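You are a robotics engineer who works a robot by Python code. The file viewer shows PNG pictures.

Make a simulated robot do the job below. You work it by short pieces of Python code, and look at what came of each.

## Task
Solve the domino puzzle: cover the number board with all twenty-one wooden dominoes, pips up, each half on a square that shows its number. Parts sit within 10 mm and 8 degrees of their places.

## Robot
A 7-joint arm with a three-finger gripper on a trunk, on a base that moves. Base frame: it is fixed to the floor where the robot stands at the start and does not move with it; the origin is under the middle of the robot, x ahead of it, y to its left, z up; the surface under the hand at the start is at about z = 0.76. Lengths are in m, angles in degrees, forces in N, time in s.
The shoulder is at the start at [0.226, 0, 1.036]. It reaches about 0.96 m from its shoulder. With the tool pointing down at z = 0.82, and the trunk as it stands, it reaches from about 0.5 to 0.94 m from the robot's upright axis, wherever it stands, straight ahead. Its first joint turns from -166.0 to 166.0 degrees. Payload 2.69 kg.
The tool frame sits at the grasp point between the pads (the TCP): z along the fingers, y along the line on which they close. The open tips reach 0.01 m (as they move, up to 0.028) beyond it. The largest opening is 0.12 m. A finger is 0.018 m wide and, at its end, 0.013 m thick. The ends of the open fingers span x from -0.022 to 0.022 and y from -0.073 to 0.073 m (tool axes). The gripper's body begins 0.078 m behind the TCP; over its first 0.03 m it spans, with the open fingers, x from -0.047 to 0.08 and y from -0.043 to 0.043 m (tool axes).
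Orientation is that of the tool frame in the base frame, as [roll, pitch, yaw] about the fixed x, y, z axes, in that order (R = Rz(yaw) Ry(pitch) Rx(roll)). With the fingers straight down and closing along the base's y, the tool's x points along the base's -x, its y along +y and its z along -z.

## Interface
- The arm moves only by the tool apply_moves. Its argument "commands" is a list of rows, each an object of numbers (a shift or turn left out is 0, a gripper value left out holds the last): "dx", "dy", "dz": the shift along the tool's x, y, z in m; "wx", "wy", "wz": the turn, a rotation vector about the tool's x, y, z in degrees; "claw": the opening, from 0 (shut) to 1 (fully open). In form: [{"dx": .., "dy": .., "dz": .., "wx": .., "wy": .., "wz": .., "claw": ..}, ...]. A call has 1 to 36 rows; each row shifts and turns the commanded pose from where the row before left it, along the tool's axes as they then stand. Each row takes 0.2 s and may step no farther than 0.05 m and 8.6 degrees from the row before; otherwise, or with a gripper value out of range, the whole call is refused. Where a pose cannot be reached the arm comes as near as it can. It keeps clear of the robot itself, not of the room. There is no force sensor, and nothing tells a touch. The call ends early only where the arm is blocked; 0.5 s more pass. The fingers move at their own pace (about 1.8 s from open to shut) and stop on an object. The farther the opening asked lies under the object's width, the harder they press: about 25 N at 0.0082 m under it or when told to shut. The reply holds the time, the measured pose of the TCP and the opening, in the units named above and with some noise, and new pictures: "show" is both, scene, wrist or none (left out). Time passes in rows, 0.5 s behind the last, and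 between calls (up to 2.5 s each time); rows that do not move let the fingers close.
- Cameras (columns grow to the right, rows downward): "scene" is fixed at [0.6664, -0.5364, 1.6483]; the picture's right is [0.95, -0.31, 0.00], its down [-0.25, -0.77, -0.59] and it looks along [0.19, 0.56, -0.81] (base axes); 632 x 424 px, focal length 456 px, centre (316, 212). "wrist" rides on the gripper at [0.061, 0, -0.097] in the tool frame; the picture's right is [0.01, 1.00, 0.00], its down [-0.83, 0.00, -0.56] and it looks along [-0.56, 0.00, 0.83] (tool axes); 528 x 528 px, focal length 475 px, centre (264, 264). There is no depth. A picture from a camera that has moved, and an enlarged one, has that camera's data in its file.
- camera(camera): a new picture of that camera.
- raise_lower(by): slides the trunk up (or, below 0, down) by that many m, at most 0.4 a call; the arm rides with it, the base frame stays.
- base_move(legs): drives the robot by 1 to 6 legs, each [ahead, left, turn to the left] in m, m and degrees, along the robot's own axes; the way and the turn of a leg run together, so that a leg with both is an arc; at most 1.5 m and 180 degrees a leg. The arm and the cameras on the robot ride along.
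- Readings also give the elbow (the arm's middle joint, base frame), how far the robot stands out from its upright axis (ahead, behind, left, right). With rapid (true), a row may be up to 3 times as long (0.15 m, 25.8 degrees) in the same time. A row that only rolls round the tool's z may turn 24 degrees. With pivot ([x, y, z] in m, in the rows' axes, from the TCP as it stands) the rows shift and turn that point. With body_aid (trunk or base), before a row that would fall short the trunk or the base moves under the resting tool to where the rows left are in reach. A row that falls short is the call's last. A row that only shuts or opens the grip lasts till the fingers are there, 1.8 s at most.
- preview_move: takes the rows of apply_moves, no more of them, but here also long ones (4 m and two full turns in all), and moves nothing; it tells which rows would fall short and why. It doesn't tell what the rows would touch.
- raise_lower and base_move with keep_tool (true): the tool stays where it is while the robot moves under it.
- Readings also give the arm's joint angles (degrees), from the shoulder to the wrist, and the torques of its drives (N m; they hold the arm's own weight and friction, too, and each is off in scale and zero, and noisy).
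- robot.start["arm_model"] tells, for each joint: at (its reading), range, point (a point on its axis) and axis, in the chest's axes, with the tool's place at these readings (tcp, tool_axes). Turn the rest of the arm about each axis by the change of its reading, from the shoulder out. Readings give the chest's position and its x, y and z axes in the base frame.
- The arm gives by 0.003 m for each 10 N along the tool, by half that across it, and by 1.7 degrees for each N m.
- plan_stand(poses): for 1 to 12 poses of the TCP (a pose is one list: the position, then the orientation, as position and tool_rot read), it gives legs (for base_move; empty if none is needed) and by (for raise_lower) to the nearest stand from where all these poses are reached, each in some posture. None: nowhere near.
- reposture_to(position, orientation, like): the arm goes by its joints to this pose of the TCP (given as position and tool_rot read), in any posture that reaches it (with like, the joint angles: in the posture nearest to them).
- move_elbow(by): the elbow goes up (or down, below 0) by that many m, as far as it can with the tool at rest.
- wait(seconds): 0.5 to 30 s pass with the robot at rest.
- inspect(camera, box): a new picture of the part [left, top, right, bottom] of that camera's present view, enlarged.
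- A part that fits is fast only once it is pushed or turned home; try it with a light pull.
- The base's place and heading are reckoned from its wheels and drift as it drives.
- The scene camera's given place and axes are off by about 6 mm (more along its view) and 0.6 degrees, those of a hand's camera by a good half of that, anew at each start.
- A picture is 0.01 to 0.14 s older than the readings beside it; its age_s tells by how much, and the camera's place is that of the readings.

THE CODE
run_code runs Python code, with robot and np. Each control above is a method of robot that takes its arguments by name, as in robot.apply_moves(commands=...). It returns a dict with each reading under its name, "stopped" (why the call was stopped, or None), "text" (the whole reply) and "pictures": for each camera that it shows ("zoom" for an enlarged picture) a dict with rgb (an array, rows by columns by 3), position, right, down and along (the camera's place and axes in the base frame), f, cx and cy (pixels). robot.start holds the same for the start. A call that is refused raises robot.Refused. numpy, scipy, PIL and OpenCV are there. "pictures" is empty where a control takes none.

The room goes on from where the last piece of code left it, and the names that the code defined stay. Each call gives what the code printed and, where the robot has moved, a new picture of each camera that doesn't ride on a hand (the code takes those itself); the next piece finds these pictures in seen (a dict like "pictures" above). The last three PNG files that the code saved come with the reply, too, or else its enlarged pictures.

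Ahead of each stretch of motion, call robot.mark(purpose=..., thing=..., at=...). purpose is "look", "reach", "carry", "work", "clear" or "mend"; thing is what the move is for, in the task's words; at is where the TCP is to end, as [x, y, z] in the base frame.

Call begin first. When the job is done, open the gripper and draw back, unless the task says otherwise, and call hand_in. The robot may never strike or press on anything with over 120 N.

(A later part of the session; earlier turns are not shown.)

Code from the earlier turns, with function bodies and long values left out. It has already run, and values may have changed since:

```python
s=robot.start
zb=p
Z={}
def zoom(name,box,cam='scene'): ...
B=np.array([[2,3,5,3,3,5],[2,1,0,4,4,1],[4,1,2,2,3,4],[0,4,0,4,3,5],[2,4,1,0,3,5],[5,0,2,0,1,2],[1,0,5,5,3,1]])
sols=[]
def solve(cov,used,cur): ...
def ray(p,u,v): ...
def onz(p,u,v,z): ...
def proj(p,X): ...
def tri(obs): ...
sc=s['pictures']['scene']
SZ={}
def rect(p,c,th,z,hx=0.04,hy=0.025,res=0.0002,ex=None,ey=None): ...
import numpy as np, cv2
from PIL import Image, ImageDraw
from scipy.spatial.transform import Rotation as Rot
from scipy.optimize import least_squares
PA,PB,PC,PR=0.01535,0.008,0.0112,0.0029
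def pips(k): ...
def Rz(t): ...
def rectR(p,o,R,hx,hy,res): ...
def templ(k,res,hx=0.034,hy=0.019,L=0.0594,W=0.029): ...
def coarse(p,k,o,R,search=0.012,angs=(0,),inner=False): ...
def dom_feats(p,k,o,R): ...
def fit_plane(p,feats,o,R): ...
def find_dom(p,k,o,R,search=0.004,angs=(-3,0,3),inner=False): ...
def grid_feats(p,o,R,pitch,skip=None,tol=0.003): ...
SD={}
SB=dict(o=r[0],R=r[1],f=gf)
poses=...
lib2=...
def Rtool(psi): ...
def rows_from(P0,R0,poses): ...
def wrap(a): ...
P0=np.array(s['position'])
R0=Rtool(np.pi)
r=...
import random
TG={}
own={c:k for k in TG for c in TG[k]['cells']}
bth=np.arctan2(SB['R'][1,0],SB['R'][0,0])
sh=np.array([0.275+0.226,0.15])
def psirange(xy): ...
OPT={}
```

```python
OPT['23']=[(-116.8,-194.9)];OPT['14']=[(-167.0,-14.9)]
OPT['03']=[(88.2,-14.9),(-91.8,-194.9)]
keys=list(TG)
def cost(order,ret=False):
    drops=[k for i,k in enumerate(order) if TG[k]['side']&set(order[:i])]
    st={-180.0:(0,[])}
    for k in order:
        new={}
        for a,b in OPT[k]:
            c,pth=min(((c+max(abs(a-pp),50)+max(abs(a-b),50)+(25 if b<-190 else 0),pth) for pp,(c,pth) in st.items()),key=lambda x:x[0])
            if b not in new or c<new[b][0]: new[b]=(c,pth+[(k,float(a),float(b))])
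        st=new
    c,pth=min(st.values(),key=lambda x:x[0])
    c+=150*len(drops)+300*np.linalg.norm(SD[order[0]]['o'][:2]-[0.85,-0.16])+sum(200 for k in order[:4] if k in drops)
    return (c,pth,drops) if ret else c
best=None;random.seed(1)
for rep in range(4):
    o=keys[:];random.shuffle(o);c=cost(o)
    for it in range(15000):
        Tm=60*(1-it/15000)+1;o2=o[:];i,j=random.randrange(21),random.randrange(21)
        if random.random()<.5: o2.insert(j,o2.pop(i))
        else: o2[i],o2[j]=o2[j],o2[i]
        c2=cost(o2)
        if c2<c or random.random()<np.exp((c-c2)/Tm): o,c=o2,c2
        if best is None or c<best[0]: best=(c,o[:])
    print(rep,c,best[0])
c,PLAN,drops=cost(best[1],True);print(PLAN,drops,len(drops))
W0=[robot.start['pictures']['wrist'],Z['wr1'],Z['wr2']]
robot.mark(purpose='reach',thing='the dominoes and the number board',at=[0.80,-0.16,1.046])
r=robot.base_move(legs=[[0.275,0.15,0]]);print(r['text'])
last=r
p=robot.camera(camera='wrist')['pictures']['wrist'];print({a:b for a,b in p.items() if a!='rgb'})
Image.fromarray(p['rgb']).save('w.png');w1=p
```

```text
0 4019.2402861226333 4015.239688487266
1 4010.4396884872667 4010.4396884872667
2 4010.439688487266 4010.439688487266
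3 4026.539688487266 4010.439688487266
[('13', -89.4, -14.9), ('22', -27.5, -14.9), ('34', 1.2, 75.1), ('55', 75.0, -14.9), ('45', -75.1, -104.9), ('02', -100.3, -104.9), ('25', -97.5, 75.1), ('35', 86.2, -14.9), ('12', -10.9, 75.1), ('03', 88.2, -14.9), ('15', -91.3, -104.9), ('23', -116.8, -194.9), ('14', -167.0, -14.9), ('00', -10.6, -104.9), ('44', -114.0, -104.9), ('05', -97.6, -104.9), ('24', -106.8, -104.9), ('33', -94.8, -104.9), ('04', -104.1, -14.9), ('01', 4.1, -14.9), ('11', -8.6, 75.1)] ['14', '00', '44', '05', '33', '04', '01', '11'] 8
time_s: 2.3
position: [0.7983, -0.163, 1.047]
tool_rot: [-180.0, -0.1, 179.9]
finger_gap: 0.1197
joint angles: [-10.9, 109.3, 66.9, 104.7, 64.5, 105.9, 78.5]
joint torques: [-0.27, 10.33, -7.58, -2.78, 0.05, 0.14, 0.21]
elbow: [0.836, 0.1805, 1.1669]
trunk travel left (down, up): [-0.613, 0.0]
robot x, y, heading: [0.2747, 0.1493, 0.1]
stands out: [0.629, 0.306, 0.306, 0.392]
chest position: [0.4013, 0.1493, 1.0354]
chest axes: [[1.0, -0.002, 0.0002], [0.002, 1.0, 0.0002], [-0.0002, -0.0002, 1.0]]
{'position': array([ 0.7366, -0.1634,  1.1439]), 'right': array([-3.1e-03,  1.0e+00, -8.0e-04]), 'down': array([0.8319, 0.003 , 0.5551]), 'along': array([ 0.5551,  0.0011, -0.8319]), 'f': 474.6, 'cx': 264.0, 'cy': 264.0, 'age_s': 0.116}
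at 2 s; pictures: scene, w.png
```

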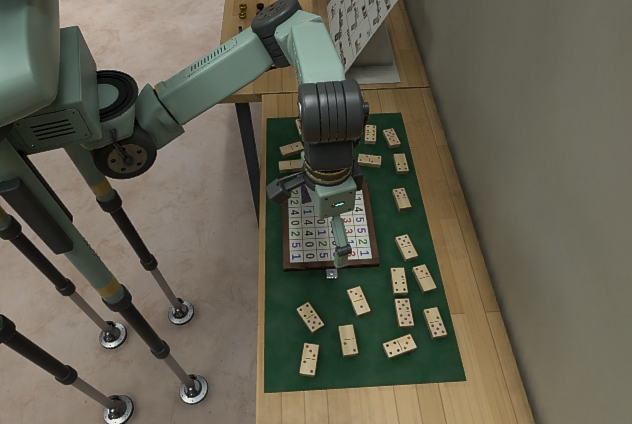

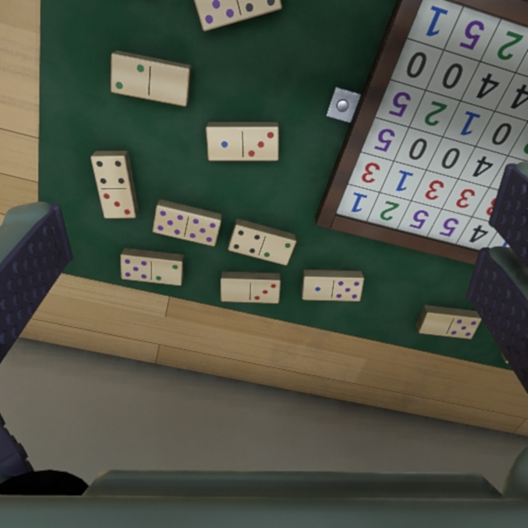

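```python
lib3=r'''
def pose_of(p):
    return np.array(p['position'],float),Rot.from_matrix(np.c_[p['right'],p['down'],p['along']]).as_matrix()
def with_pose(p,C,Rc):
    q=dict(p);q['position']=np.array(C);q['right'],q['down'],q['along']=Rc[:,0],Rc[:,1],Rc[:,2];return q
def norm_uv(p,uv): return (np.asarray(uv)-[p['cx'],p['cy']])/p['f']
def reading_pose(r):
    return np.array(r['position'],float),Rot.from_euler('xyz',r['tool_rot'],degrees=True).as_matrix()
def wzoom(uvs,margin=12,minsz=90):
    uvs=np.asarray(uvs);lo=uvs.min(0)-margin;hi=uvs.max(0)+margin
    sz=min(max((hi-lo).max(),minsz),528);c=(lo+hi)/2
    l,t=np.clip(c-sz/2,0,528-sz)
    return robot.inspect(camera='wrist',box=[float(l),float(t),float(l+sz),float(t+sz)])['pictures']['zoom']
def szoom(X,w=105):
    u,v=proj(with_pose(sc,*SCENE),X);h=w*424/632
    l=min(max(u-w/2,0),632-w);t=min(max(v-h/2,0),424-h)
    return with_pose(robot.inspect(camera='scene',box=[float(l),float(t),float(l+w),float(t+h)])['pictures']['zoom'],*SCENE)
def corners(o,R,hx=0.03,hy=0.0147): return np.array([o+R@[a*hx,b*hy,0] for a,b in((-1,-1),(1,-1),(1,1),(-1,1))])
def pnp(obs,C,Rc,prior=None):
    X=np.array([o[0] for o in obs]);n=np.array([o[1] for o in obs])
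    def f(x):
        R=Rc@Rot.from_rotvec(x[3:]).as_matrix();Y=(X-C-x[:3])@R
        r=((Y[:,:2]/Y[:,2:]-n)*475/0.15).ravel()
        return r if prior is None else np.r_[r,x[:3]/prior[0],x[3:]/np.radians(prior[1])]
    o=least_squares(f,np.zeros(6),loss='soft_l1',x_scale=1e-3)
    return C+o.x[:3],Rc@Rot.from_rotvec(o.x[3:]).as_matrix(),float(np.sqrt(np.mean(o.fun[:2*len(X)]**2))*0.15)
'''
exec(lib3)
# first guess of the offset between the scene camera's frame and the arm's
r=find_dom(w1,'13',SD['13']['o']+[0,0,-0.008],SD['13']['R'],search=0.025)
print(r['o'],SD['13']['o'],r['scale'],r['score'])
obs1=[]
off=r['o']-SD['13']['o']
for k in ['13','02','34','55','24','25','03','15','05']:
    q=wzoom(proj(w1,corners(SD[k]['o']+off,SD[k]['R'])))
    r=find_dom(q,k,SD[k]['o']+off,SD[k]['R'],search=0.01)
    print(k,(r['o']-SD[k]['o']).round(4),round(np.degrees(r['th']-SD[k]['th']),2),len(r['f']),round(r['rms']*1e3,2),round(r['scale'],4),round(r['score'],2))
    obs1+=[(k,l,norm_uv(q,uv)) for l,uv in r['f']]
qb=robot.inspect(camera='wrist',box=[300,0,528,228])['pictures']['zoom']
im,_,_=rectR(qb,SB['o']+off,SB['R'],0.125,0.145,0.0004);Image.fromarray(im).save('m.png')
```

```text
[ 0.87172279 -0.18089668  0.764     ] [ 0.88124435 -0.16882088  0.772     ] 0.9763087998556709 0.8545838594436646
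13 [-0.0095 -0.0121 -0.008 ] -0.39 6 0.25 0.976 0.84
02 [-0.0089 -0.0099 -0.008 ] -0.37 4 0.25 0.9739 0.88
34 [-0.011  -0.0099 -0.008 ] -0.4 9 0.31 0.9744 0.84
55 [-0.0114 -0.0115 -0.008 ] -0.41 12 0.31 0.9748 0.8
24 [-0.0114 -0.0131 -0.008 ] -0.43 8 0.29 0.9759 0.86
25 [-0.0127 -0.0109 -0.008 ] -0.42 9 0.31 0.9738 0.83
03 [-0.0127 -0.0136 -0.008 ] -0.45 5 0.21 0.9762 0.85
15 [-0.012  -0.0152 -0.008 ] -0.45 8 0.23 0.9774 0.85
05 [-0.0122 -0.0184 -0.008 ] -0.49 7 0.18 0.98 0.86
at 2 s; pictures: m.png
```

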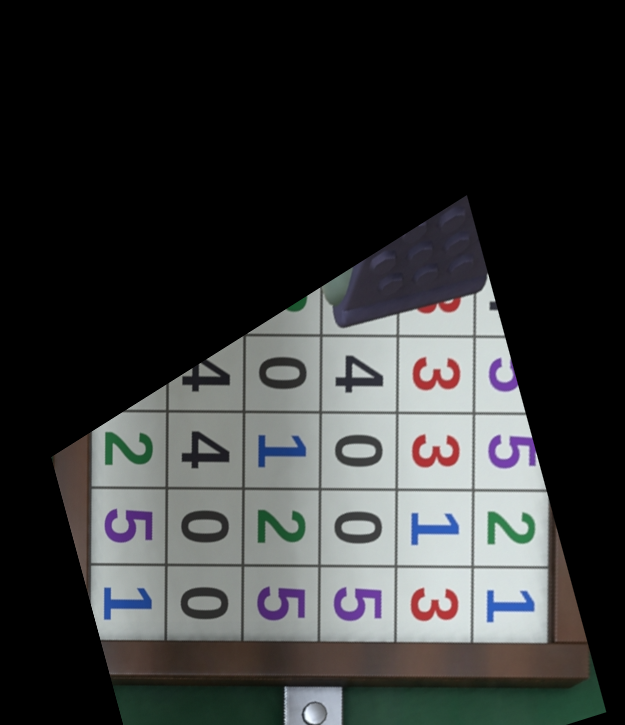

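```python
lib4=r'''
VIEWS=[]   # dict(cam, P, R, sp, sr, obs=[(object, local, normalised uv)])
class Par:
    def __init__(s): s.x={};s.prior={}
    def add(s,k,v,sig=None):
        s.x[k]=np.array(v,float).ravel()
        if sig is not None: s.prior[k]=(s.x[k].copy(),np.array(sig,float)*np.ones(len(s.x[k])))
PAR=Par()
def he(x=None):
    x=x or PAR.x
    return HE_P+x['he'][:3],HE_R@Rot.from_rotvec(x['he'][3:]).as_matrix()
def tool_of(i,x=None):
    x=x or PAR.x;v=VIEWS[i];d=x['v%d'%i]
    return v['P']+d[:3],Rot.from_rotvec(d[3:]).as_matrix()@v['R']
def cam_of(i,x=None):
    x=x or PAR.x
    P,R=tool_of(i,x)
    if VIEWS[i]['cam']=='scene': return P,R
    t,Rh=he(x);return P+R@t,R@Rh
def obj_pts(k,loc,x):
    loc=np.asarray(loc,float)
    if k=='B': o=x['B'];l=loc*x['pitch'][0];z=x['zb'][0]
    else: o=x[k];l=loc*x['ds'][0];z=x['zt'][0] if k[0]!='p' else x['zp'][0]
    c,s_=np.cos(o[2]),np.sin(o[2])
    return np.c_[o[0]+c*l[:,0]-s_*l[:,1],o[1]+s_*l[:,0]+c*l[:,1],np.full(len(l),z)]
def add_view(cam,P,R,sp,sr,obs,sig=0.15):
    g={}
    for k,l,n in obs: g.setdefault(k,[]).append((l,n))
    g={k:(np.array([a for a,b in v]),np.array([b for a,b in v])) for k,v in g.items()}
    VIEWS.append(dict(cam=cam,P=np.array(P,float),R=np.array(R),g=g,sig=sig))
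    PAR.add('v%d'%(len(VIEWS)-1),np.zeros(6),list(np.ones(3)*sp)+list(np.radians(np.ones(3)*sr)))
    return len(VIEWS)-1
def view_res(i,x):
    v=VIEWS[i];C,Rc=cam_of(i,x);out=[]
    fs=x['f'][0 if v['cam']=='scene' else 1]
    for k,(loc,n) in v['g'].items():
        Y=(obj_pts(k,loc,x)-C)@Rc
        out.append(((fs*Y[:,:2]/Y[:,2:]-n)*465/v['sig']).ravel())
    return np.concatenate(out)
def ba(iters=6,verbose=True):
    ks=list(PAR.x);idx={};n=0
    for k in ks: idx[k]=n;n+=len(PAR.x[k])
    for it in range(iters):
        H=np.zeros((n,n));b=np.zeros(n);x=PAR.x
        for k,(m,sg) in PAR.prior.items():
            j=np.arange(len(m))+idx[k];H[j,j]+=1/sg**2;b[j]-=(x[k]-m)/sg**2
        for i,v in enumerate(VIEWS):
            r0=view_res(i,x);w=1/(1+(r0/2)**2)**(0.5 if it>1 else 0)
            dep=['v%d'%i,'he','f','pitch','zb','zt','zp','ds']+list(v['g'])
            J=[];cols=[]
            for k in dep:
                for j in range(len(x[k])):
                    x[k][j]+=1e-6;J.append((view_res(i,x)-r0)/1e-6);x[k][j]-=1e-6;cols.append(idx[k]+j)
            J=np.array(J).T;H[np.ix_(cols,cols)]+=J.T@(J*w[:,None]);b[cols]-=J.T@(r0*w)
        d=np.linalg.solve(H,b)
        for k in ks: x[k]+=d[idx[k]:idx[k]+len(x[k])]
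        if abs(d).max()<2e-6: break
    sd=np.sqrt(np.diag(np.linalg.inv(H)))
    global SCENE,SDV
    SCENE=cam_of(0);SDV={k:sd[idx[k]:idx[k]+len(x[k])] for k in ks}
    if verbose:
        np.set_printoptions(suppress=True,linewidth=160)
        for k in ['zt','zb','zp','pitch','ds','f','B']: print(k,x[k].round(5),SDV[k].round(5))
        print('he',(x['he'][:3]*1e3).round(2),np.degrees(x['he'][3:]).round(2),'sd',(SDV['he'][:3]*1e3).round(2),np.degrees(SDV['he'][3:]).round(2))
        for i in range(max(0,len(VIEWS)-8),len(VIEWS)):
            d=x['v%d'%i];print('view',i,(d[:3]*1e3).round(2),np.degrees(d[3:]).round(2),'rms px %.3f'%(np.sqrt(np.mean(view_res(i,x)**2))*VIEWS[i]['sig']),len(view_res(i,x))//2)
'''
exec(lib4)
# mount as given
HEs=[]
for rr,pp in((s,s['pictures']['wrist']),(last,w1)):
    P,R=reading_pose(rr);C,Rc=pose_of(pp);HEs.append((R.T@(C-P),R.T@Rc));print(HEs[-1][0].round(4),Rot.from_matrix(HEs[-1][1]).as_euler('xyz',degrees=True).round(2))
HE_P=np.array([0.0614,-0.0004,-0.0973]);HE_R=Rot.from_matrix([h[1] for h in HEs]).mean().as_matrix()
PAR.add('he',np.zeros(6),[0.003]*3+[np.radians(0.35)]*3)
PAR.add('f',[1,1],[0.0005,0.0005]);PAR.add('pitch',[0.031],0.01);PAR.add('ds',[1],0.2)
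PAR.add('zt',[0.76],0.1);PAR.add('zb',[0.755],0.1);PAR.add('zp',[0.77],0.1)
PAR.add('B',[*(SB['o']+off)[:2],bth],1)
for k in SD: PAR.add(k,[*(SD[k]['o']+off)[:2],SD[k]['th']],1)
obs=[(k,l,norm_uv(SZ[k],uv)) for k in SD for l,uv in SD[k]['f']]+[('B',l,norm_uv(zb,uv)) for l,uv in SB['f']]
add_view('scene',*pose_of(sc),0.008,0.6,obs,sig=0.04)
gf=grid_feats(qb,SB['o']+off+[0,0,-0.001],SB['R'],0.0305,tol=0.005);print(len(gf))
add_view('wrist',*reading_pose(last),0.0007,0.1,obs1+[('B',l,norm_uv(qb,uv)) for l,uv in gf],sig=0.08)
obs0=[]
for k in ['23','45','02','13','34','55','24','25','03','15']:
    r=find_dom(Z['wr1'],k,SD[k]['o']+off,SD[k]['R'],search=0.015)
    print(k,(r['o']-SD[k]['o']).round(4),round(np.degrees(r['th']-SD[k]['th']),2),len(r['f']),round(r['rms']*1e3,2),round(r['scale'],4),round(r['score'],2))
    obs0+=[(k,l,norm_uv(Z['wr1'],uv)) for l,uv in r['f']]
add_view('wrist',*reading_pose(s),[0.004,0.004,0.0007],[0.1,0.1,0.4],obs0,sig=0.1)
ba(10)
```

```text
[ 0.0617 -0.0011 -0.0979] [-3.392e+01  6.000e-02  8.966e+01]
[ 0.0619 -0.0005 -0.0968] [-3.381e+01 -4.000e-02  8.972e+01]
1
23 [-0.0021 -0.0083 -0.008 ] -0.36 7 0.25 0.9785 0.86
45 [-0.0019 -0.0096 -0.008 ] -0.35 11 0.25 0.9799 0.87
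02 [-0.0031 -0.0088 -0.008 ] -0.43 4 0.21 0.9791 0.91
13 [-0.0033 -0.0102 -0.008 ] -0.36 6 0.23 0.9788 0.88
34 [-0.0047 -0.0087 -0.008 ] -0.31 9 0.24 0.9807 0.86
55 [-0.0048 -0.0098 -0.008 ] -0.46 12 0.24 0.9814 0.83
24 [-0.0045 -0.0108 -0.008 ] -0.4 8 0.23 0.9822 0.88
25 [-0.0059 -0.0093 -0.008 ] -0.38 9 0.23 0.9809 0.85
03 [-0.0053 -0.0111 -0.008 ] -0.27 5 0.2 0.978 0.87
15 [-0.0045 -0.0122 -0.008 ] -0.52 8 0.18 0.984 0.86
zt [0.76426] [0.00505]
zb [0.76221] [0.0051]
zp [0.77] [0.1]
pitch [0.03013] [0.00028]
ds [0.98083] [0.00925]
f [1.00008 0.9999 ] [0.00048 0.00047]
B [ 0.87794  0.0269  -0.26412] [0.00345 0.00378 0.00489]
he [-0.13  0.46 -2.21] [ 0.07 -0.17 -0.24] sd [2.82 2.84 2.86] [0.07 0.16 0.23]
view 0 [ -0.91  -3.22 -15.78] [-0.28  0.37 -0.18] rms px 0.009 177
view 1 [ 0.16  0.07 -0.4 ] [-0.02  0.02  0.01] rms px 0.017 69
view 2 [-4.97 -1.63  0.52] [-0.   -0.01 -0.09] rms px 0.028 79
at 2 s; pictures: none, as the robot has not moved
```

```python
def oR(k):
    x=PAR.x
    if k=='B': return np.array([*x['B'][:2],x['zb'][0]]),Rz(x['B'][2])
    return np.array([*x[k][:2],x['zt'][0] if k[0]!='p' else x['zp'][0]]),Rz(x[k][2])
def add_obs(i,k,feats,p):
    VIEWS[i]['g'][k]=(np.array([l for l,uv in feats],float),np.array([norm_uv(p,uv) for l,uv in feats]))
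q=with_pose(qb,*cam_of(1))
o,R=oR('B')
im,_,_=rectR(q,o,R,0.125,0.145,0.0004);Image.fromarray(im).save('m.png')
gf=grid_feats(q,o,R,PAR.x['pitch'][0],tol=0.005);print(len(gf))
print(VIEWS[1]['g'].keys())
```

```text
18
dict_keys(['13', '02', '34', '55', '24', '25', '03', '15', '05', 'B'])
at 2 s; pictures: m.png
```

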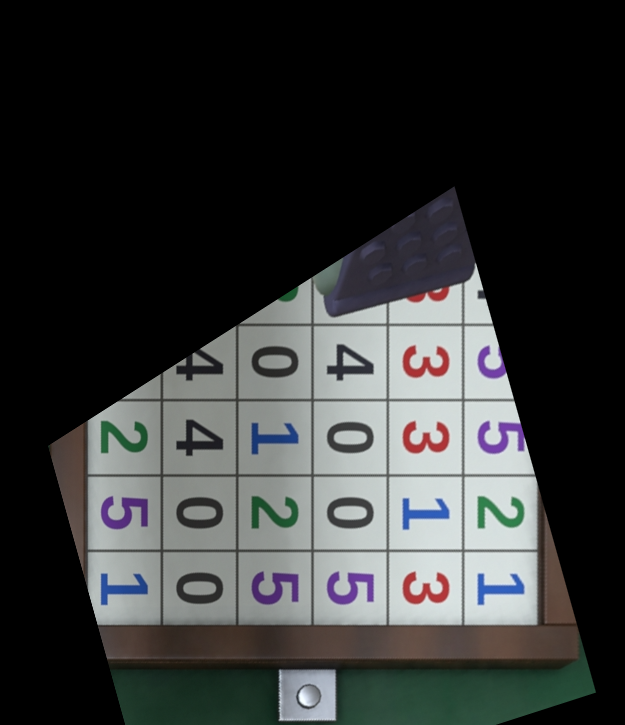

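```python
add_obs(1,'B',gf,q);ba(6,False)
lib5=r'''
def smooth(t): t=np.clip(t,0,1);return t*t*(3-2*t)
def timed(Pd,psid,vmax=0.044,wmax=8.3,ramp=2.0):
    """rows along a dense path, easing in and out"""
    dt=np.maximum(np.linalg.norm(np.diff(Pd,axis=0),axis=1)/vmax,abs(np.diff(psid))/np.radians(wmax))+1e-9
    T=np.r_[0,np.cumsum(dt)];n=2
    while True:
        i=np.arange(n)+0.5;v=np.minimum(1,np.minimum(i,n-i)/ramp)
        if v.sum()>=T[-1]: break
        n+=1
    tt=np.cumsum(v)/v.sum()*T[-1]
    return [(np.array([np.interp(t,T,Pd[:,j]) for j in range(3)]),float(np.interp(t,T,psid))) for t in tt]
def arc(P0,psi0,P1,psi1,up=0.0,h0=0.05,h1=0.04,**kw):
    """straight up by `up`, then a curve that comes down on P1 from above"""
    A=P0+[0,0,up];t=np.linspace(0,1,200)[:,None]
    C1=A+[0,0,h0];C2=P1+[0,0,h1]
    Pd=(1-t)**3*A+3*(1-t)**2*t*C1+3*(1-t)*t**2*C2+t**3*P1
    tt=t[:,0];e=np.cumsum(np.minimum(1,np.minimum(tt,1-tt)/0.12));ps=psi0+(psi1-psi0)*e/e[-1]
    if up>0:
        Pd=np.vstack([P0+np.linspace(0,up,20)[:-1,None]*[0,0,1],Pd]);ps=np.r_[np.full(19,psi0),ps]
    return timed(Pd,ps,**kw)
LOG=[]
def mkrows(path,claws=None):
    if claws is None or np.isscalar(claws): claws=[claws]*len(path)
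    return rows_from(CMD['P'],Rtool(CMD['psi']),[(P,Rtool(ps),c) for (P,ps),c in zip(path,claws)])
def go(path,claws=None,check=True,quiet=False):
    global last
    rows=mkrows(path,claws)
    if check:
        t=robot.preview_move(commands=rows)['text']
        if 'every row is in reach' not in t: raise RuntimeError(t)
    last=r=robot.apply_moves(commands=rows)
    CMD['P'],CMD['psi']=path[-1][0].copy(),path[-1][1]
    P,R=reading_pose(r);e=P-CMD['P'];w=np.degrees(Rot.from_matrix(R@Rtool(CMD['psi']).T).as_rotvec())
    LOG.append((r['time_s'],CMD['P'].copy(),CMD['psi'],e,w,r['joint angles']))
    if not quiet: print('t %.1f rows %d'%(r['time_s'],len(rows)),'err',(e*1e3).round(1),w.round(2),'gap',r['finger_gap'],'q',r['joint angles'],'chest z',r['chest position'][2])
    if r['stopped'] or np.linalg.norm(e)>0.006: raise RuntimeError(r['text'])
    return r
'''
exec(lib5)
CMD=dict(P=np.array([0.7986,-0.1625,1.0463]),psi=-np.pi)
o,R=oR('13');psi=PAR.x['13'][2]-np.pi;print(o,np.degrees(psi))
H=o+[0,0,0.028+0.04]
path=arc(CMD['P'],CMD['psi'],H,psi,h0=0.0,h1=0.08)
robot.mark(purpose='reach',thing='domino 1-3',at=[float(v) for v in o+[0,0,0.021]])
go(path,0.32)
p=robot.camera(camera='wrist')['pictures']['wrist'];Image.fromarray(p['rgb']).save('w.png');w2=p
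print(pose_of(p)[0])
q=szoom(o+[0,0,0.03],150);Image.fromarray(q['rgb']).save('a.png');s2=q
```

```text
[ 0.87302669 -0.18157045  0.76427843] -89.61832318756984
t 5.6 rows 14 err [ 1.3 -0.5  0.1] [-0.1  -0.   -0.08] gap 0.0383 q [-10.3, 103.8, 96.2, 104.0, 77.9, 80.8, -2.4] chest z 1.0372
[ 0.8735 -0.2433  0.9293]
at 6 s; pictures: scene, w.png, a.png
```

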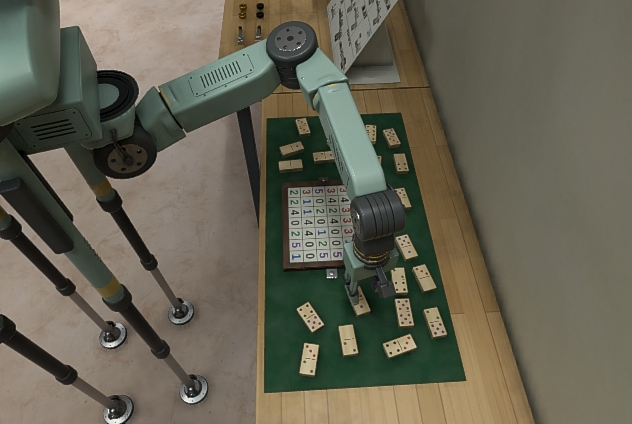

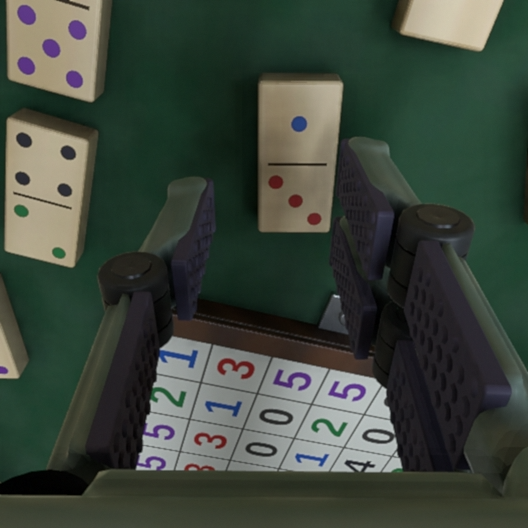

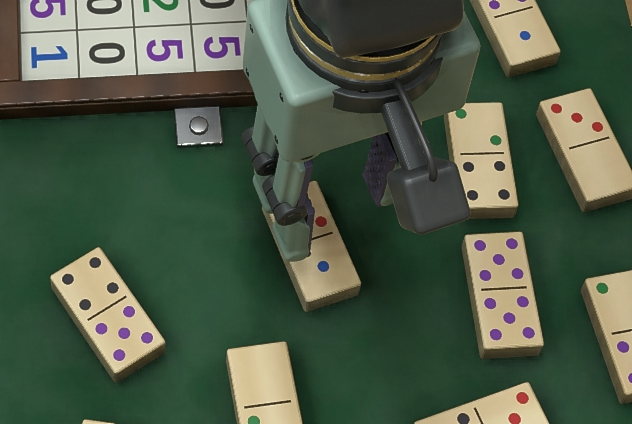

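```python
lib6=r'''
def cur_cam():
    t,Rh=he();P=CMD['P']+EOFF;R=Rtool(CMD['psi']);return P+R@t,R@Rh
def visible(p,pts,m=3):
    if ((pts-p['position'])@p['along']).min()<0.03: return False
    uv=proj(p,pts);return uv.min()>m and uv[:,0].max()<528-m and uv[:,1].max()<465
'''
exec(lib6);EOFF=np.zeros(3)
pw=with_pose(w2,*cur_cam())
obs=[]
for k in ['13','24']:
    o,R=oR(k)
    r=find_dom(pw,k,o,R,search=0.015)
    q=with_pose(wzoom(proj(pw,corners(r['o'],r['R']))),*cur_cam())
    r=find_dom(q,k,r['o'],r['R'])
    print(k,(r['o']-o).round(4),round(np.degrees(wrap(r['th']-PAR.x[k][2])),2),len(r['f']),round(r['rms']*1e3,2),round(r['scale'],4),round(r['score'],2))
    obs+=[(k,l,norm_uv(q,uv)) for l,uv in r['f']]
i=add_view('wrist',CMD['P']+LOG[-1][3]*0.5,Rtool(CMD['psi']),0.0007,0.1,obs,sig=0.1)
ba(8)
zoom('f1',[150,120,400,370],'wrist');wf=Z['f1']
sf=szoom(CMD['P']+[0,0,-0.02],70);Image.fromarray(sf['rgb']).save('a.png')
```

```text
13 [-0.0122  0.0059  0.    ] 0.04 6 0.18 0.9822 0.81
24 [-0.012   0.0063  0.    ] -0.0 8 0.2 0.9836 0.88
zt [0.76543] [0.00315]
zb [0.76338] [0.00316]
zp [0.77] [0.1]
pitch [0.03004] [0.00011]
ds [0.97796] [0.00361]
f [1.00008 0.99984] [0.00047 0.00045]
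B [ 0.86922  0.02381 -0.26293] [0.00104 0.00093 0.0047 ]
he [ 7.53 -2.4  -2.41] [ 0.11 -0.14 -0.26] sd [0.83 0.87 2.82] [0.06 0.16 0.22]
view 0 [ -8.16  -4.95 -17.22] [-0.27  0.38 -0.11] rms px 0.009 177
view 1 [-0.13  0.23 -0.54] [-0.04 -0.01  0.04] rms px 0.016 86
view 2 [-4.27 -1.36  0.41] [-0.02 -0.04 -0.06] rms px 0.028 79
view 3 [ 0.32 -0.15  0.26] [-0.05  0.04 -0.03] rms px 0.049 14
at 6 s; pictures: f1.png, a.png
```

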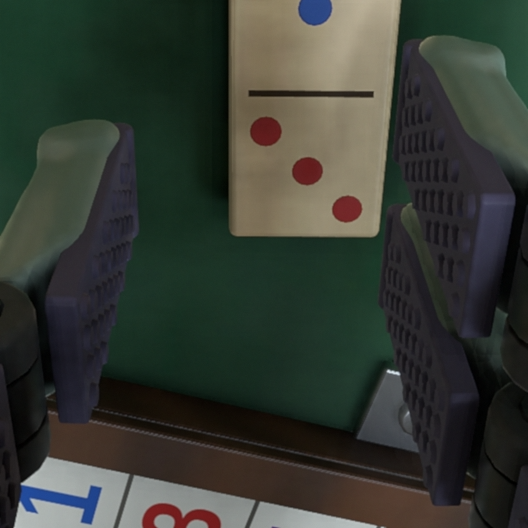

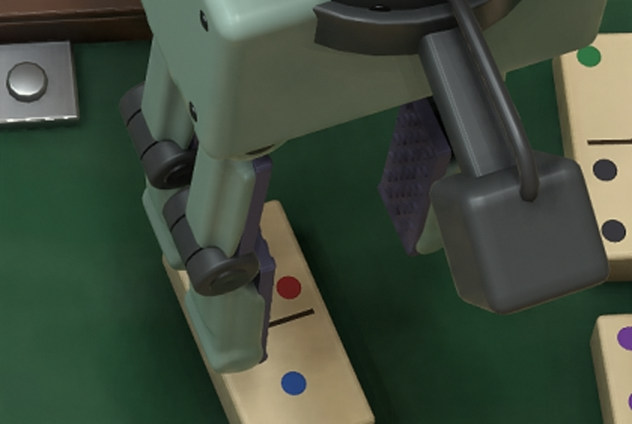

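```python
def grid_img(p,box,scale=6,step=10,gain=1.8):
    l,t,r_,b=box
    im=np.clip(p['rgb'][t:b,l:r_].astype(float)*gain,0,255).astype(np.uint8)
    im=Image.fromarray(im).resize(((r_-l)*scale,(b-t)*scale),Image.BICUBIC);d=ImageDraw.Draw(im)
    for x in range((l//step+1)*step,r_,step):
        d.line([((x-l)*scale,0),((x-l)*scale,6)],fill='yellow');d.text(((x-l)*scale-8,8),str(x),fill='yellow')
    for y in range((t//step+1)*step,b,step):
        d.line([(0,(y-t)*scale),(6,(y-t)*scale)],fill='yellow');d.text((8,(y-t)*scale-5),str(y),fill='yellow')
    return im
sf=with_pose(sf,*SCENE);wf=with_pose(wf,*cam_of(3))
Pt,Rt=tool_of(3)
for nm,a,b in[('single near',(412,254),(131,125)),('single far',(379,186),(138,228)),('double near',(265,360),(405,42))]:
    X,e=tri([(sf,*a),(wf,*b)]);print(nm,(Rt.T@(X-Pt)*1e3).round(1),np.round(np.array(e)*1e3,2))
grid_img(sf,(360,160,460,270)).save('a.png')
im=Image.new('RGB',(1100,900));im.paste(grid_img(wf,(80,100,160,250)),(0,0));im.paste(grid_img(wf,(365,20,465,330),scale=3,step=20),(500,0));im.save('b.png')
grid_img(sf,(200,290,300,390)).save('c.png')
```

```text
single near [ 10.7 -18.6  32.7] [0.19 0.19]
single far [ -8.9 -19.1  37.3] [0.44 0.44]
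double near [21.2 20.1 38.5] [0.06 0.06]
at 6 s; pictures: a.png, b.png, c.png
```

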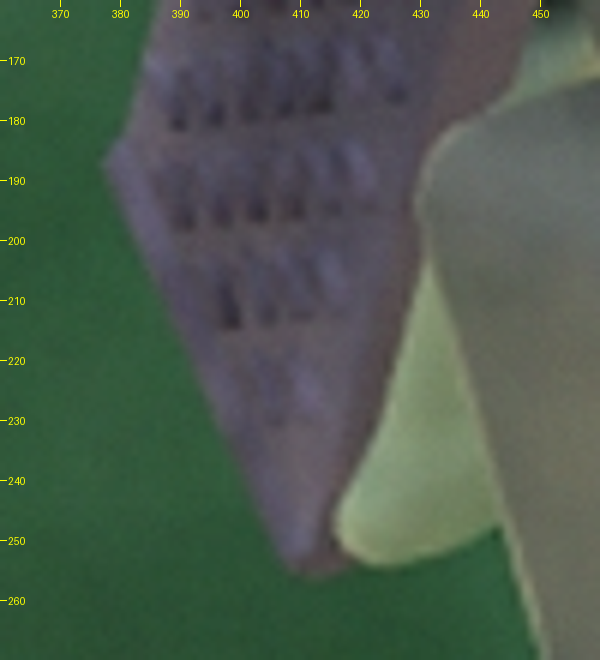

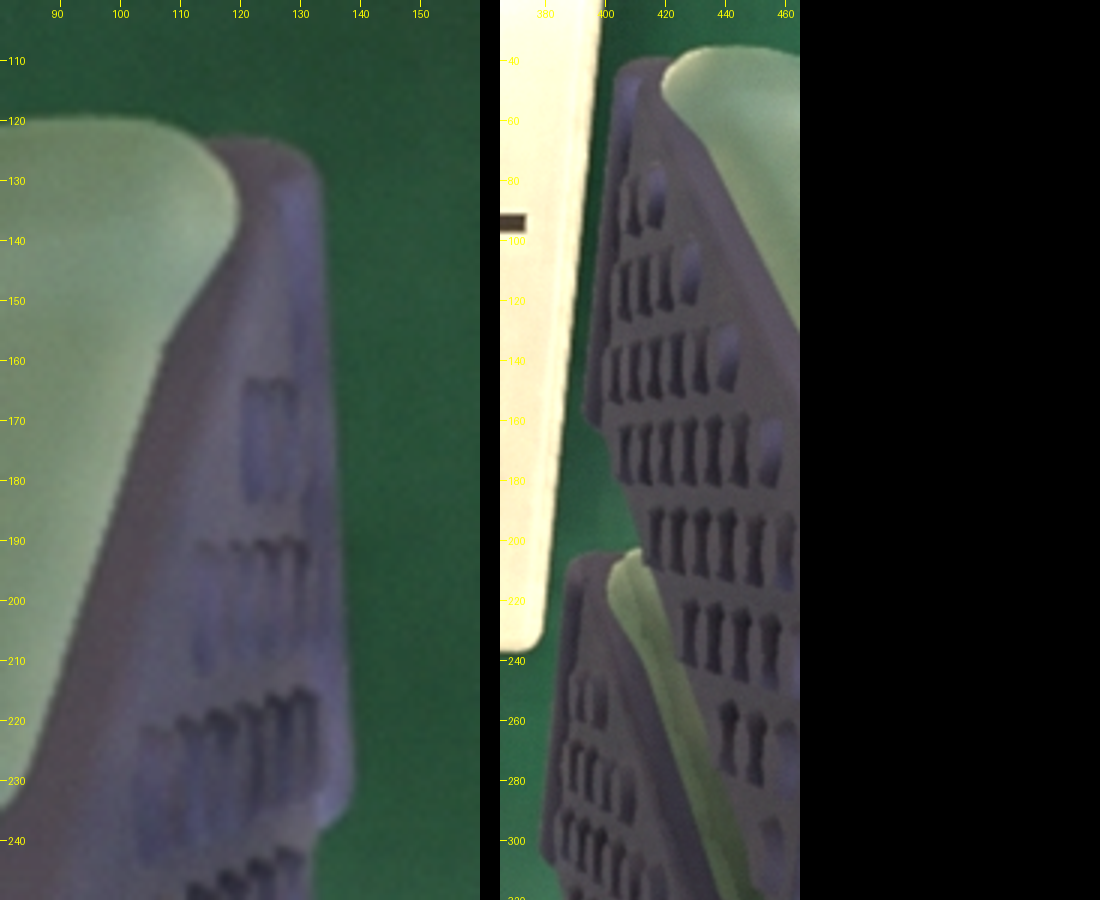

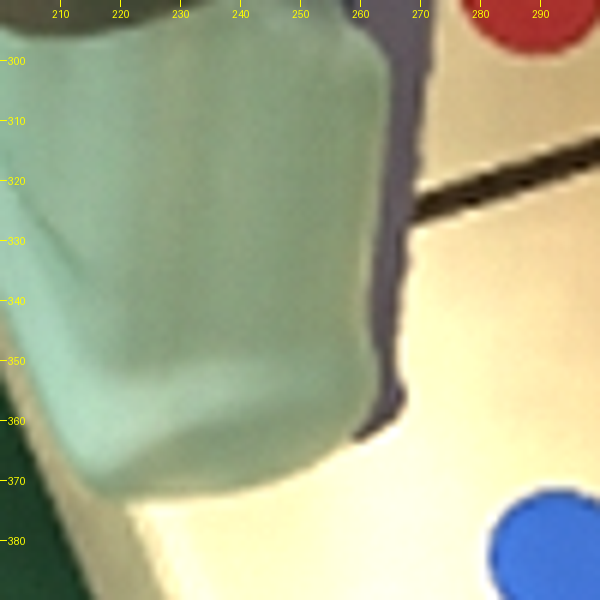

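```python
def fit_tips(obs,gap,free_w=False):
    t0,Rh=he()
    def f(x):
        out=[]
        for p,(fx,side,edge),uv in obs:
            wd=x[3] if free_w else 0.018
            X=np.array([fx+edge*wd/2,side*gap/2,0]);Y=(X-x[:3])@Rh
            out+=list((Y[:2]/Y[2]-norm_uv(p,uv))*475)
        return out
    o=least_squares(f,[0.065,0,-0.12]+([0.018] if free_w else []),x_scale=1e-3)
    return (o.x*1e3).round(2),o.fun.round(1)
oc=[(wf,(0,-1,1),(132.5,124.5)),(wf,(0,-1,-1),(139,233)),(wf,(0.013,1,1),(403.5,41)),(wf,(0.013,1,-1),(392.5,159)),(wf,(-0.013,1,1),(387,206)),(wf,(-0.013,1,-1),(378,306))]
oo=[(Z['fl'],(0,-1,1),(316,74)),(Z['fl'],(0,-1,-1),(388,372)),(Z['fr'],(0.013,1,1),(460,42)),(Z['fr'],(0.013,1,-1),(404,234)),(Z['fr'],(-0.013,1,1),(382,303)),(Z['fr'],(-0.013,1,-1),(335,458))]
for fw in (False,True):
    print('narrow',fit_tips(oc,0.0383,fw));print('open',fit_tips(oo,0.1197,fw))
print('hand-eye',he()[0]*1e3, SDV['he'][:3]*1e3)
Pt,Rt=tool_of(3);print('tool',Pt,'domino',oR('13')[0],'cam above top',cam_of(3)[0][2]-PAR.x['zt'][0])
```

```text
narrow (array([  68.62,   -3.24, -135.79]), array([-0. ,  0.4, -0.2,  0. ,  0.3, -0.2, -0.1,  0. ,  0.2,  0.4, -0.2, -0.7]))
open (array([  68.64,   -3.36, -117.8 ]), array([-0.2,  0.6,  0.2, -1.2,  0.6,  0.4, -0. , -0.9, -0.3,  1. , -0.3, -0. ]))
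narrow (array([  68.69,   -3.25, -135.93,   18.14]), array([ 0.1,  0.3, -0.1,  0.2,  0.3, -0.3, -0.2,  0.3,  0.2,  0.2, -0.2, -0.5]))
open (array([  68.69,   -3.37, -117.85,   18.4 ]), array([-0.2,  0.1,  0.4, -0.6,  0.7, -0.2, -0.3, -0.2, -0.2,  0.5, -0.5,  0.5]))
hand-eye [ 68.93162009  -2.797232   -99.70788486] [0.82642761 0.86731612 2.81887452]
tool [ 0.87398352 -0.18198573  0.83260399] domino [ 0.86459875 -0.18401886  0.76542819] cam above top 0.16693685026156135
at 6 s; pictures: none, as the robot has not moved
```

```python
hp=np.array([0.0686,-0.0033,-0.1078])-HE_P
PAR.prior['he']=(np.r_[hp,0,0,0],np.r_[[0.0003,0.0003,0.0002],np.radians([0.5]*3)])
ba(8)
TIP=0.028
def descend(P1,psi1,frac=0.6,vmax=0.016):
    """sideways correction during the first part, then straight down"""
    t=np.linspace(0,1,100);P0=CMD['P'];e=smooth(t/frac)
    Pd=np.c_[P0[0]+(P1[0]-P0[0])*e,P0[1]+(P1[1]-P0[1])*e,P0[2]+(P1[2]-P0[2])*t]
    return timed(Pd,CMD['psi']+(psi1-CMD['psi'])*e,vmax=vmax)
Pt,Rt=tool_of(3);EOFF=Pt-CMD['P'];print('EOFF',EOFF*1e3)
o,R=oR('13');psi=PAR.x['13'][2]-np.pi
G=o+[0,0,TIP-0.006]-EOFF
go(descend(G,psi))
p=robot.camera(camera='wrist')['pictures']['wrist'];Image.fromarray(p['rgb']).save('w.png')
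q=szoom(o,70);Image.fromarray(q['rgb']).save('a.png')
pw=with_pose(p,*cur_cam())
r=find_dom(pw,'13',o,R,inner=True)
q=with_pose(wzoom(proj(pw,corners(r['o'],r['R']))),*cur_cam());r=find_dom(q,'13',r['o'],r['R'],inner=True)
print((r['o']-o).round(4),round(np.degrees(wrap(r['th']-PAR.x['13'][2])),2),len(r['f']),round(r['rms']*1e3,2),round(r['scale'],4),round(r['score'],2))
```

```text
zt [0.77376] [0.00109]
zb [0.77172] [0.00111]
zp [0.77] [0.1]
pitch [0.03002] [0.0001]
ds [0.97711] [0.00314]
f [1.00006 0.99986] [0.00047 0.00045]
B [ 0.8689   0.02368 -0.26023] [0.0011  0.00094 0.00427]
he [  7.28  -2.89 -10.51] [ 0.11 -0.05 -0.39] sd [0.28 0.29 0.2 ] [0.06 0.14 0.21]
view 0 [-6.78 -5.17 -9.67] [-0.27  0.38  0.05] rms px 0.009 177
view 1 [-0.07  0.36 -0.62] [-0.04 -0.01  0.04] rms px 0.016 86
view 2 [-3.58 -1.84  0.33] [-0.02 -0.04 -0.07] rms px 0.028 79
view 3 [ 0.24 -0.27  0.36] [-0.04  0.04 -0.03] rms px 0.049 14
EOFF [ 0.8720617  -0.53259326  0.42472711]
t 7.1 rows 5 err [2.2 0.  0.7] [-0.    0.   -0.39] gap 0.0383 q [-9.4, 101.3, 99.6, 105.4, 81.4, 77.9, -4.6] chest z 1.0372
[ 0.0005 -0.0004  0.    ] 0.31 6 0.23 0.9783 0.61
at 7 s; pictures: scene, w.png, a.png
```

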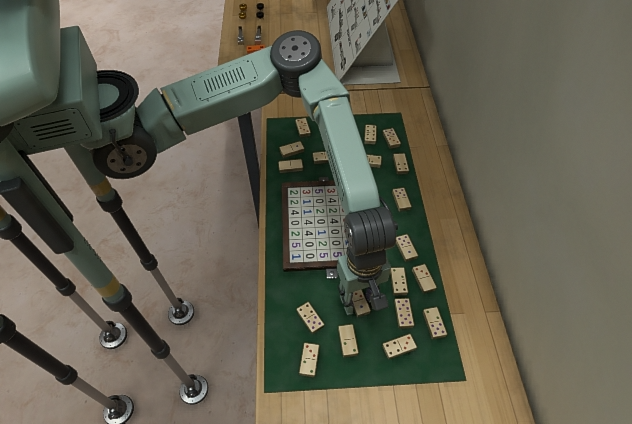

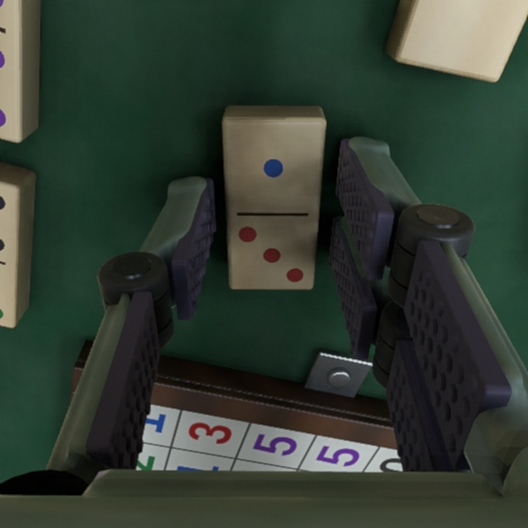

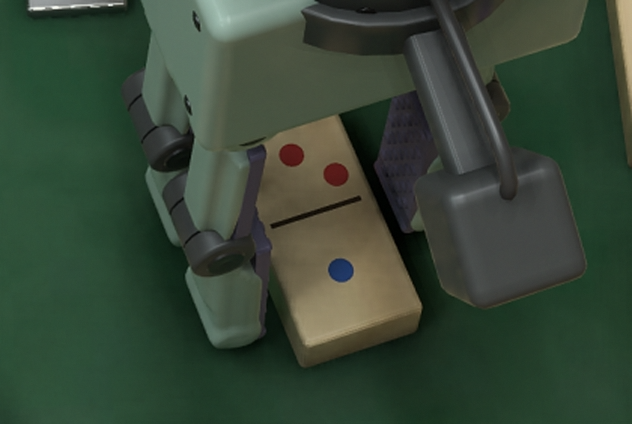

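```python
SCL=0.977
PA*=SCL;PB*=SCL;PC*=SCL;PR*=SCL
for v in VIEWS:
    for k in v['g']:
        if k!='B': v['g'][k]=(v['g'][k][0]*SCL,v['g'][k][1])
PAR.x['ds']/=SCL
_t=templ
def templ(k,res,hx=0.034,hy=0.019): return _t(k,res,hx,hy,0.0582,0.0283)
ONMAT=set(SD);PLACED={}
lib7=r'''
def unhidden(pts,held=False):
    """rough test that points are not behind the fingers in the hand camera"""
    uv=proj(with_pose(w2,*cur_cam()),pts)
    return np.array([FMASK[int(np.clip(v,0,527)),int(np.clip(u,0,527))]==0 for u,v in uv])
FMASK=np.zeros((528,528),np.uint8)
cv2.fillPoly(FMASK,[np.array([(168,176),(232,176),(232,240),(205,325),(180,345),(150,470),(40,470),(95,310),(95,255),(140,240)]),
 np.array([(322,135),(392,135),(420,200),(478,215),(478,260),(528,330),(528,470),(390,470),(360,365),(335,360),(312,270)]),np.array([(0,465),(528,465),(528,528),(0,528)])],1)
def observe(held=None,verbose=True,save='w.png',search=0.005):
    """one hand-camera view from where the hand stands; returns the view's index"""
    global EOFF,lastw
    p=robot.camera(camera='wrist')['pictures']['wrist'];lastw=p
    if save: Image.fromarray(p['rgb']).save(save)
    cam=cur_cam();pw=with_pose(p,*cam);obs=[];names=[]
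    hid=None
    if held is not None:
        hid=proj(pw,np.vstack([corners(CMD['P']+EOFF+[0,0,z],Rz(CMD['psi']),0.032,0.016) for z in(-0.021,-0.036)]))
        hid=cv2.convexHull(hid.astype(np.float32))
    def free(pts):
        ok=unhidden(pts)
        if hid is not None: ok&=np.array([cv2.pointPolygonTest(hid,(float(u),float(v)),False)<0 for u,v in proj(pw,pts)])
        return ok
    for k in list(ONMAT)+['p'+k for k in PLACED]:
        o,R=oR(k);kk=k[-2:]
        if (o-cam[0])@pw['along']<0.05 or np.linalg.norm(o-cam[0])>0.36: continue
        loc=np.vstack([pips(kk),[[0,PC],[0,-PC]]]);pts=o+np.c_[loc,np.zeros(len(loc))]@R.T;uv=proj(pw,pts)
        ok=(uv.min(1)>12)&(uv[:,0]<516)&(uv[:,1]<455)&free(pts)
        if ok.sum()<max(2,0.6*len(ok)): continue
        q=with_pose(wzoom(np.clip(proj(pw,corners(o,R)),0,528),margin=16),*cam)
        if ok.all() and k[0]!='p': r=find_dom(q,kk,o,R,search=search,angs=(0,),inner=True)
        else:
            r=None;o2,R2=o,R
            for it in range(3):
                f=[a for a in dom_feats(q,kk,o2,R2) if ok[np.argmin(np.linalg.norm(loc-a[0],axis=1))]]
                if len(f)<2: r=None;break
                o2,R2,rms,scale,_=fit_plane(q,f,o2,R2);r=dict(o=o2,R=R2,rms=rms,f=f,scale=scale)
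        if r is None or r['rms']>0.0003: continue
        obs+=[(k,l,norm_uv(q,uv)) for l,uv in r['f']];names.append((k,len(r['f'])))
    o,R=oR('B');pit=PAR.x['pitch'][0];cov={c for k in PLACED for c in TG[k]['cells']}
    def skip(i,j):
        if cov&{(i-1,j-1),(i-1,j),(i,j-1),(i,j)}: return True
        c=o+R@[(j-3)*pit,(3.5-i)*pit,0]
        if np.linalg.norm(c-cam[0])>0.34 or (c-cam[0])@pw['along']<0.05: return True
        pts=corners(c,R,0.005,0.005)
        return not(visible(pw,pts) and free(pts).all())
    cs=[o+R@[(j-3)*pit,(3.5-i)*pit,0] for i in range(1,7) for j in range(1,6) if not skip(i,j)]
    if cs:
        q=with_pose(wzoom(proj(pw,np.array(cs)),margin=28),*cam)
        gf=grid_feats(q,o,R,pit,skip=skip,tol=0.004);obs+=[('B',l,norm_uv(q,uv)) for l,uv in gf];names.append(('B',len(gf)))
    if not obs: print('nothing seen');return None
    i=add_view('wrist',CMD['P']+0.5*LOG[-1][3]+0.5*EMEAN,Rot.from_rotvec(np.radians(LOG[-1][4])*[0.5,0.5,0.9]).as_matrix()@Rtool(CMD['psi']),0.0006,0.08,obs,sig=0.1)
    ba(5,False)
    Pt,Rt=tool_of(i);EOFF=Pt-CMD['P']
    if verbose: print('view',i,names,'EOFF',(EOFF*1e3).round(2),np.degrees(Rot.from_matrix(Rt@Rtool(CMD['psi']).T).as_rotvec()).round(2),'rms px %.2f'%(np.sqrt(np.mean(view_res(i,PAR.x)**2))*0.1))
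    return i
def in_hand(k,flip,guess=None):
    """pose of the held domino's top face in the tool frame"""
    t,Rh=he();base=dict(w2)
    o=np.array([0,0,TIP-0.006]) if guess is None else guess
    R=np.diag([1.,-1,-1])@Rz(np.pi*flip)
    q=with_pose(wzoom(proj(with_pose(w2,t,Rh),corners(o,R)),margin=14),t,Rh)
    r=find_dom(q,k,o,R,search=0.003,angs=(0,),inner=True);o,R=r['o'],r['R']
    loc=np.array([[*l,0] for l,uv in r['f']])*PAR.x['ds'][0];n=np.array([norm_uv(q,uv) for l,uv in r['f']])
    def f(x):
        Y=(o+x[:3]+loc@(Rot.from_rotvec(x[3:]).as_matrix()@R).T-t)@Rh
        return np.r_[((Y[:,:2]/Y[:,2:]-n)*475/0.05).ravel(),x[3:5]/np.radians(0.5 if len(loc)>3 else 0.1),x[2]/0.002]
    s_=least_squares(f,np.zeros(6),x_scale=1e-3);x=s_.x
    return dict(o=o+x[:3],R=Rot.from_rotvec(x[3:]).as_matrix()@R,n=len(loc),rms=float(np.sqrt(np.mean(s_.fun[:-3]**2))*0.05),q=q,
                w=np.degrees(Rot.from_matrix(Rot.from_rotvec(x[3:]).as_matrix()@R@(np.diag([1.,-1,-1])@Rz(np.pi*flip)).T).as_rotvec()))
'''
exec(lib7);EMEAN=np.array([0.001,-0.0003,0.0003])
i=observe()
ba(3)
h=in_hand('13',1);print('before closing',h['o']*1e3,h['w'],h['n'],h['rms'])
GRIP=0.19
go([(CMD['P'],CMD['psi'])],GRIP,check=False)
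h=in_hand('13',1);print('closed',h['o']*1e3,h['w'],h['n'],h['rms'])
Image.fromarray(h['q']['rgb']).save('b.png')
q=szoom(oR('13')[0],70);Image.fromarray(q['rgb']).save('a.png')
```

```text
view 4 [('13', 6), ('B', 1)] EOFF [ 0.95 -0.09  0.31] [-0.03  0.02 -0.34] rms px 0.03
zt [0.77376] [0.00076]
zb [0.77179] [0.00078]
zp [0.77] [0.1]
pitch [0.03002] [0.00008]
ds [1.0003] [0.00253]
f [1.00005 0.99989] [0.00047 0.00045]
B [ 0.86914  0.02379 -0.25949] [0.00103 0.00075 0.00402]
he [  7.21  -2.84 -10.51] [ 0.12 -0.01 -0.42] sd [0.28 0.28 0.2 ] [0.06 0.13 0.2 ]
view 0 [-6.05 -5.29 -9.46] [-0.27  0.39  0.09] rms px 0.009 177
view 1 [ 0.24  0.28 -0.53] [-0.06 -0.02  0.03] rms px 0.016 86
view 2 [-3.22 -2.15  0.43] [-0.03 -0.05 -0.08] rms px 0.028 79
view 3 [ 0.8  -0.22  0.41] [-0.04  0.03 -0.04] rms px 0.049 14
view 4 [-0.66  0.04 -0.17] [-0.03  0.02  0.01] rms px 0.034 7
before closing [ 0.37399204 -0.34341177 21.78773869] [ 0.05557288  0.11472696 -0.35185578] 6 0.029694400947616856
t 8.2 rows 1 err [ 2.3 -0.1  0.5] [-0.1  -0.1  -0.09] gap 0.0289 q [-9.4, 101.3, 99.6, 105.4, 81.4, 77.8, -4.8] chest z 1.0372
closed [ 0.38184895  0.29611647 21.067057  ] [ 0.15899825  0.06001012 -0.15530325] 6 0.056463968062684555
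at 8 s; pictures: scene, w.png, b.png, a.png
```

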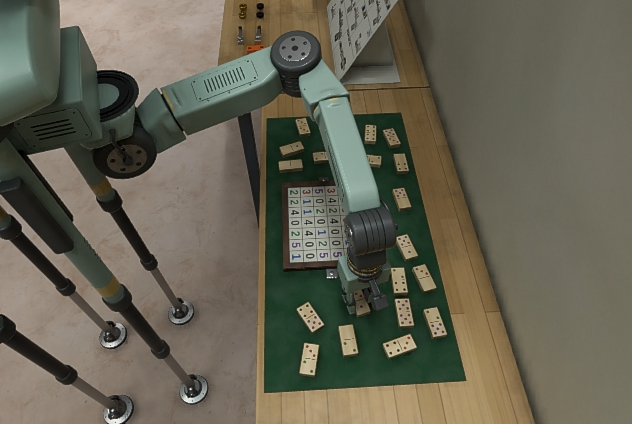

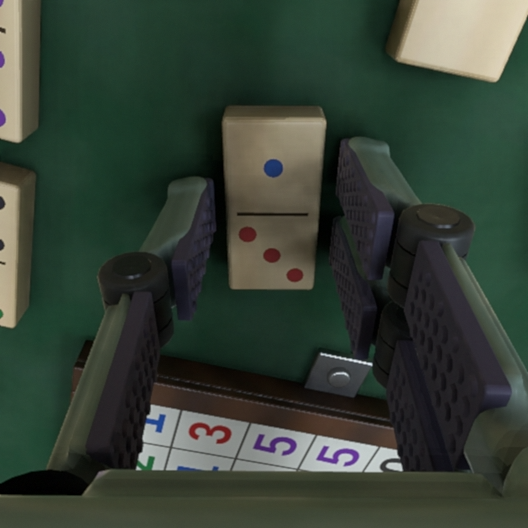

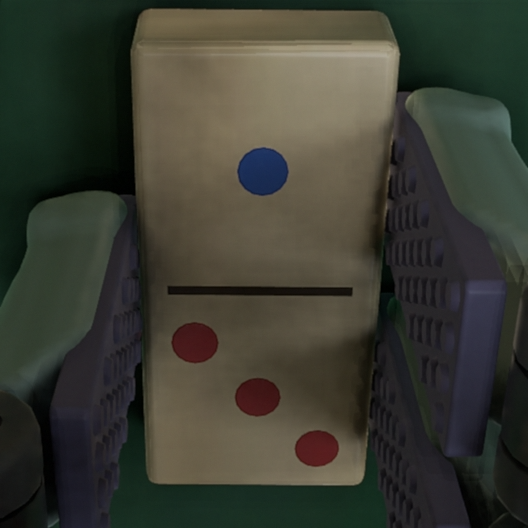

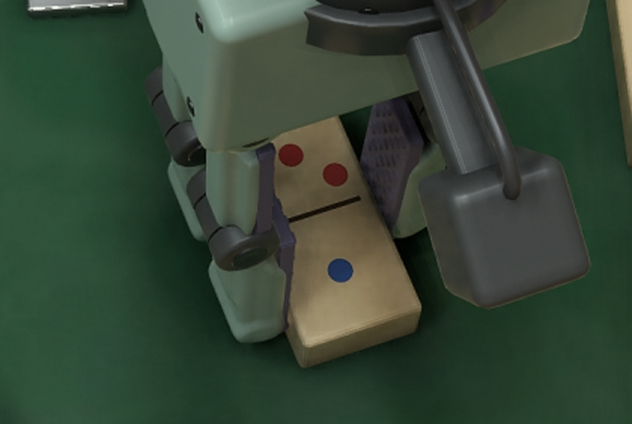

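```python
TD=0.013
def target(k):
    o,R=oR('B');c=o+R@[*(TG[k]['c']*PAR.x['pitch'][0]),0]
    return c+[0,0,TD],TG[k]['th']+PAR.x['B'][2]
def near_angle(a,ref,period=np.pi): return a+period*np.round((ref-a)/period)
ONMAT.discard('13')
T,th=target('13');psi=near_angle(th,np.radians(-14.9))
print(T,np.degrees(psi))
robot.mark(purpose='carry',thing='domino 1-3',at=[float(v) for v in T+[0,0,0.021]])
H=T+[0,0,0.021+0.024]-EOFF
go(arc(CMD['P'],CMD['psi'],H,psi,up=0.018,h0=0.045,h1=0.025))
i=observe(held='13')
h=in_hand('13',1);print('held',h['o']*1e3,h['w'],h['n'],h['rms'])
ba(2)
o,R=oR('B')
q=with_pose(robot.inspect(camera='wrist',box=[100,0,450,350])['pictures']['zoom'],*cam_of(i));wq=q
im,xs,ys=rectR(q,o+R@[0.06,-0.08,0],R,0.06,0.06,0.00015);Image.fromarray(im).save('m.png')
```

```text
[ 0.90405531 -0.07864717  0.78479339] -14.867614637254482
t 11.2 rows 12 err [ 1.5 -1.6  1.1] [-0.24 -0.14 -0.13] gap 0.0289 q [-26.1, 106.7, 97.3, 111.8, 77.0, 77.1, -68.2] chest z 1.037
view 5 [('B', 7)] EOFF [ 1.19 -0.3   0.08] [-0.16 -0.12 -0.17] rms px 0.02
held [ 0.62682861 -0.06215367 20.73747252] [0.23009816 0.15932216 0.08465897] 6 0.0539819194209937
zt [0.77445] [0.00063]
zb [0.77249] [0.00064]
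zp [0.77] [0.1]
pitch [0.02996] [0.00007]
ds [0.99819] [0.00219]
f [1.00003 0.99994] [0.00047 0.00044]
B [ 0.87005  0.02276 -0.26315] [0.00068 0.00054 0.00314]
he [  7.22  -2.91 -10.51] [ 0.15 -0.14 -0.23] sd [0.26 0.28 0.2 ] [0.05 0.1  0.16]
view 0 [ -6.78  -4.35 -10.56] [-0.27  0.39 -0.12] rms px 0.009 177
view 1 [ 0.79  0.26 -0.6 ] [-0.06 -0.05  0.06] rms px 0.016 86
view 2 [-2.64 -0.85  0.39] [-0.04 -0.08 -0.05] rms px 0.028 79
view 3 [ 0.59 -0.64  0.78] [-0.03  0.02 -0.02] rms px 0.049 14
view 4 [-0.85 -0.35  0.26] [-0.    0.02  0.03] rms px 0.034 7
view 5 [-0.06  0.68 -0.63] [-0.04 -0.05 -0.05] rms px 0.018 7
at 11 s; pictures: scene, w.png, m.png
```

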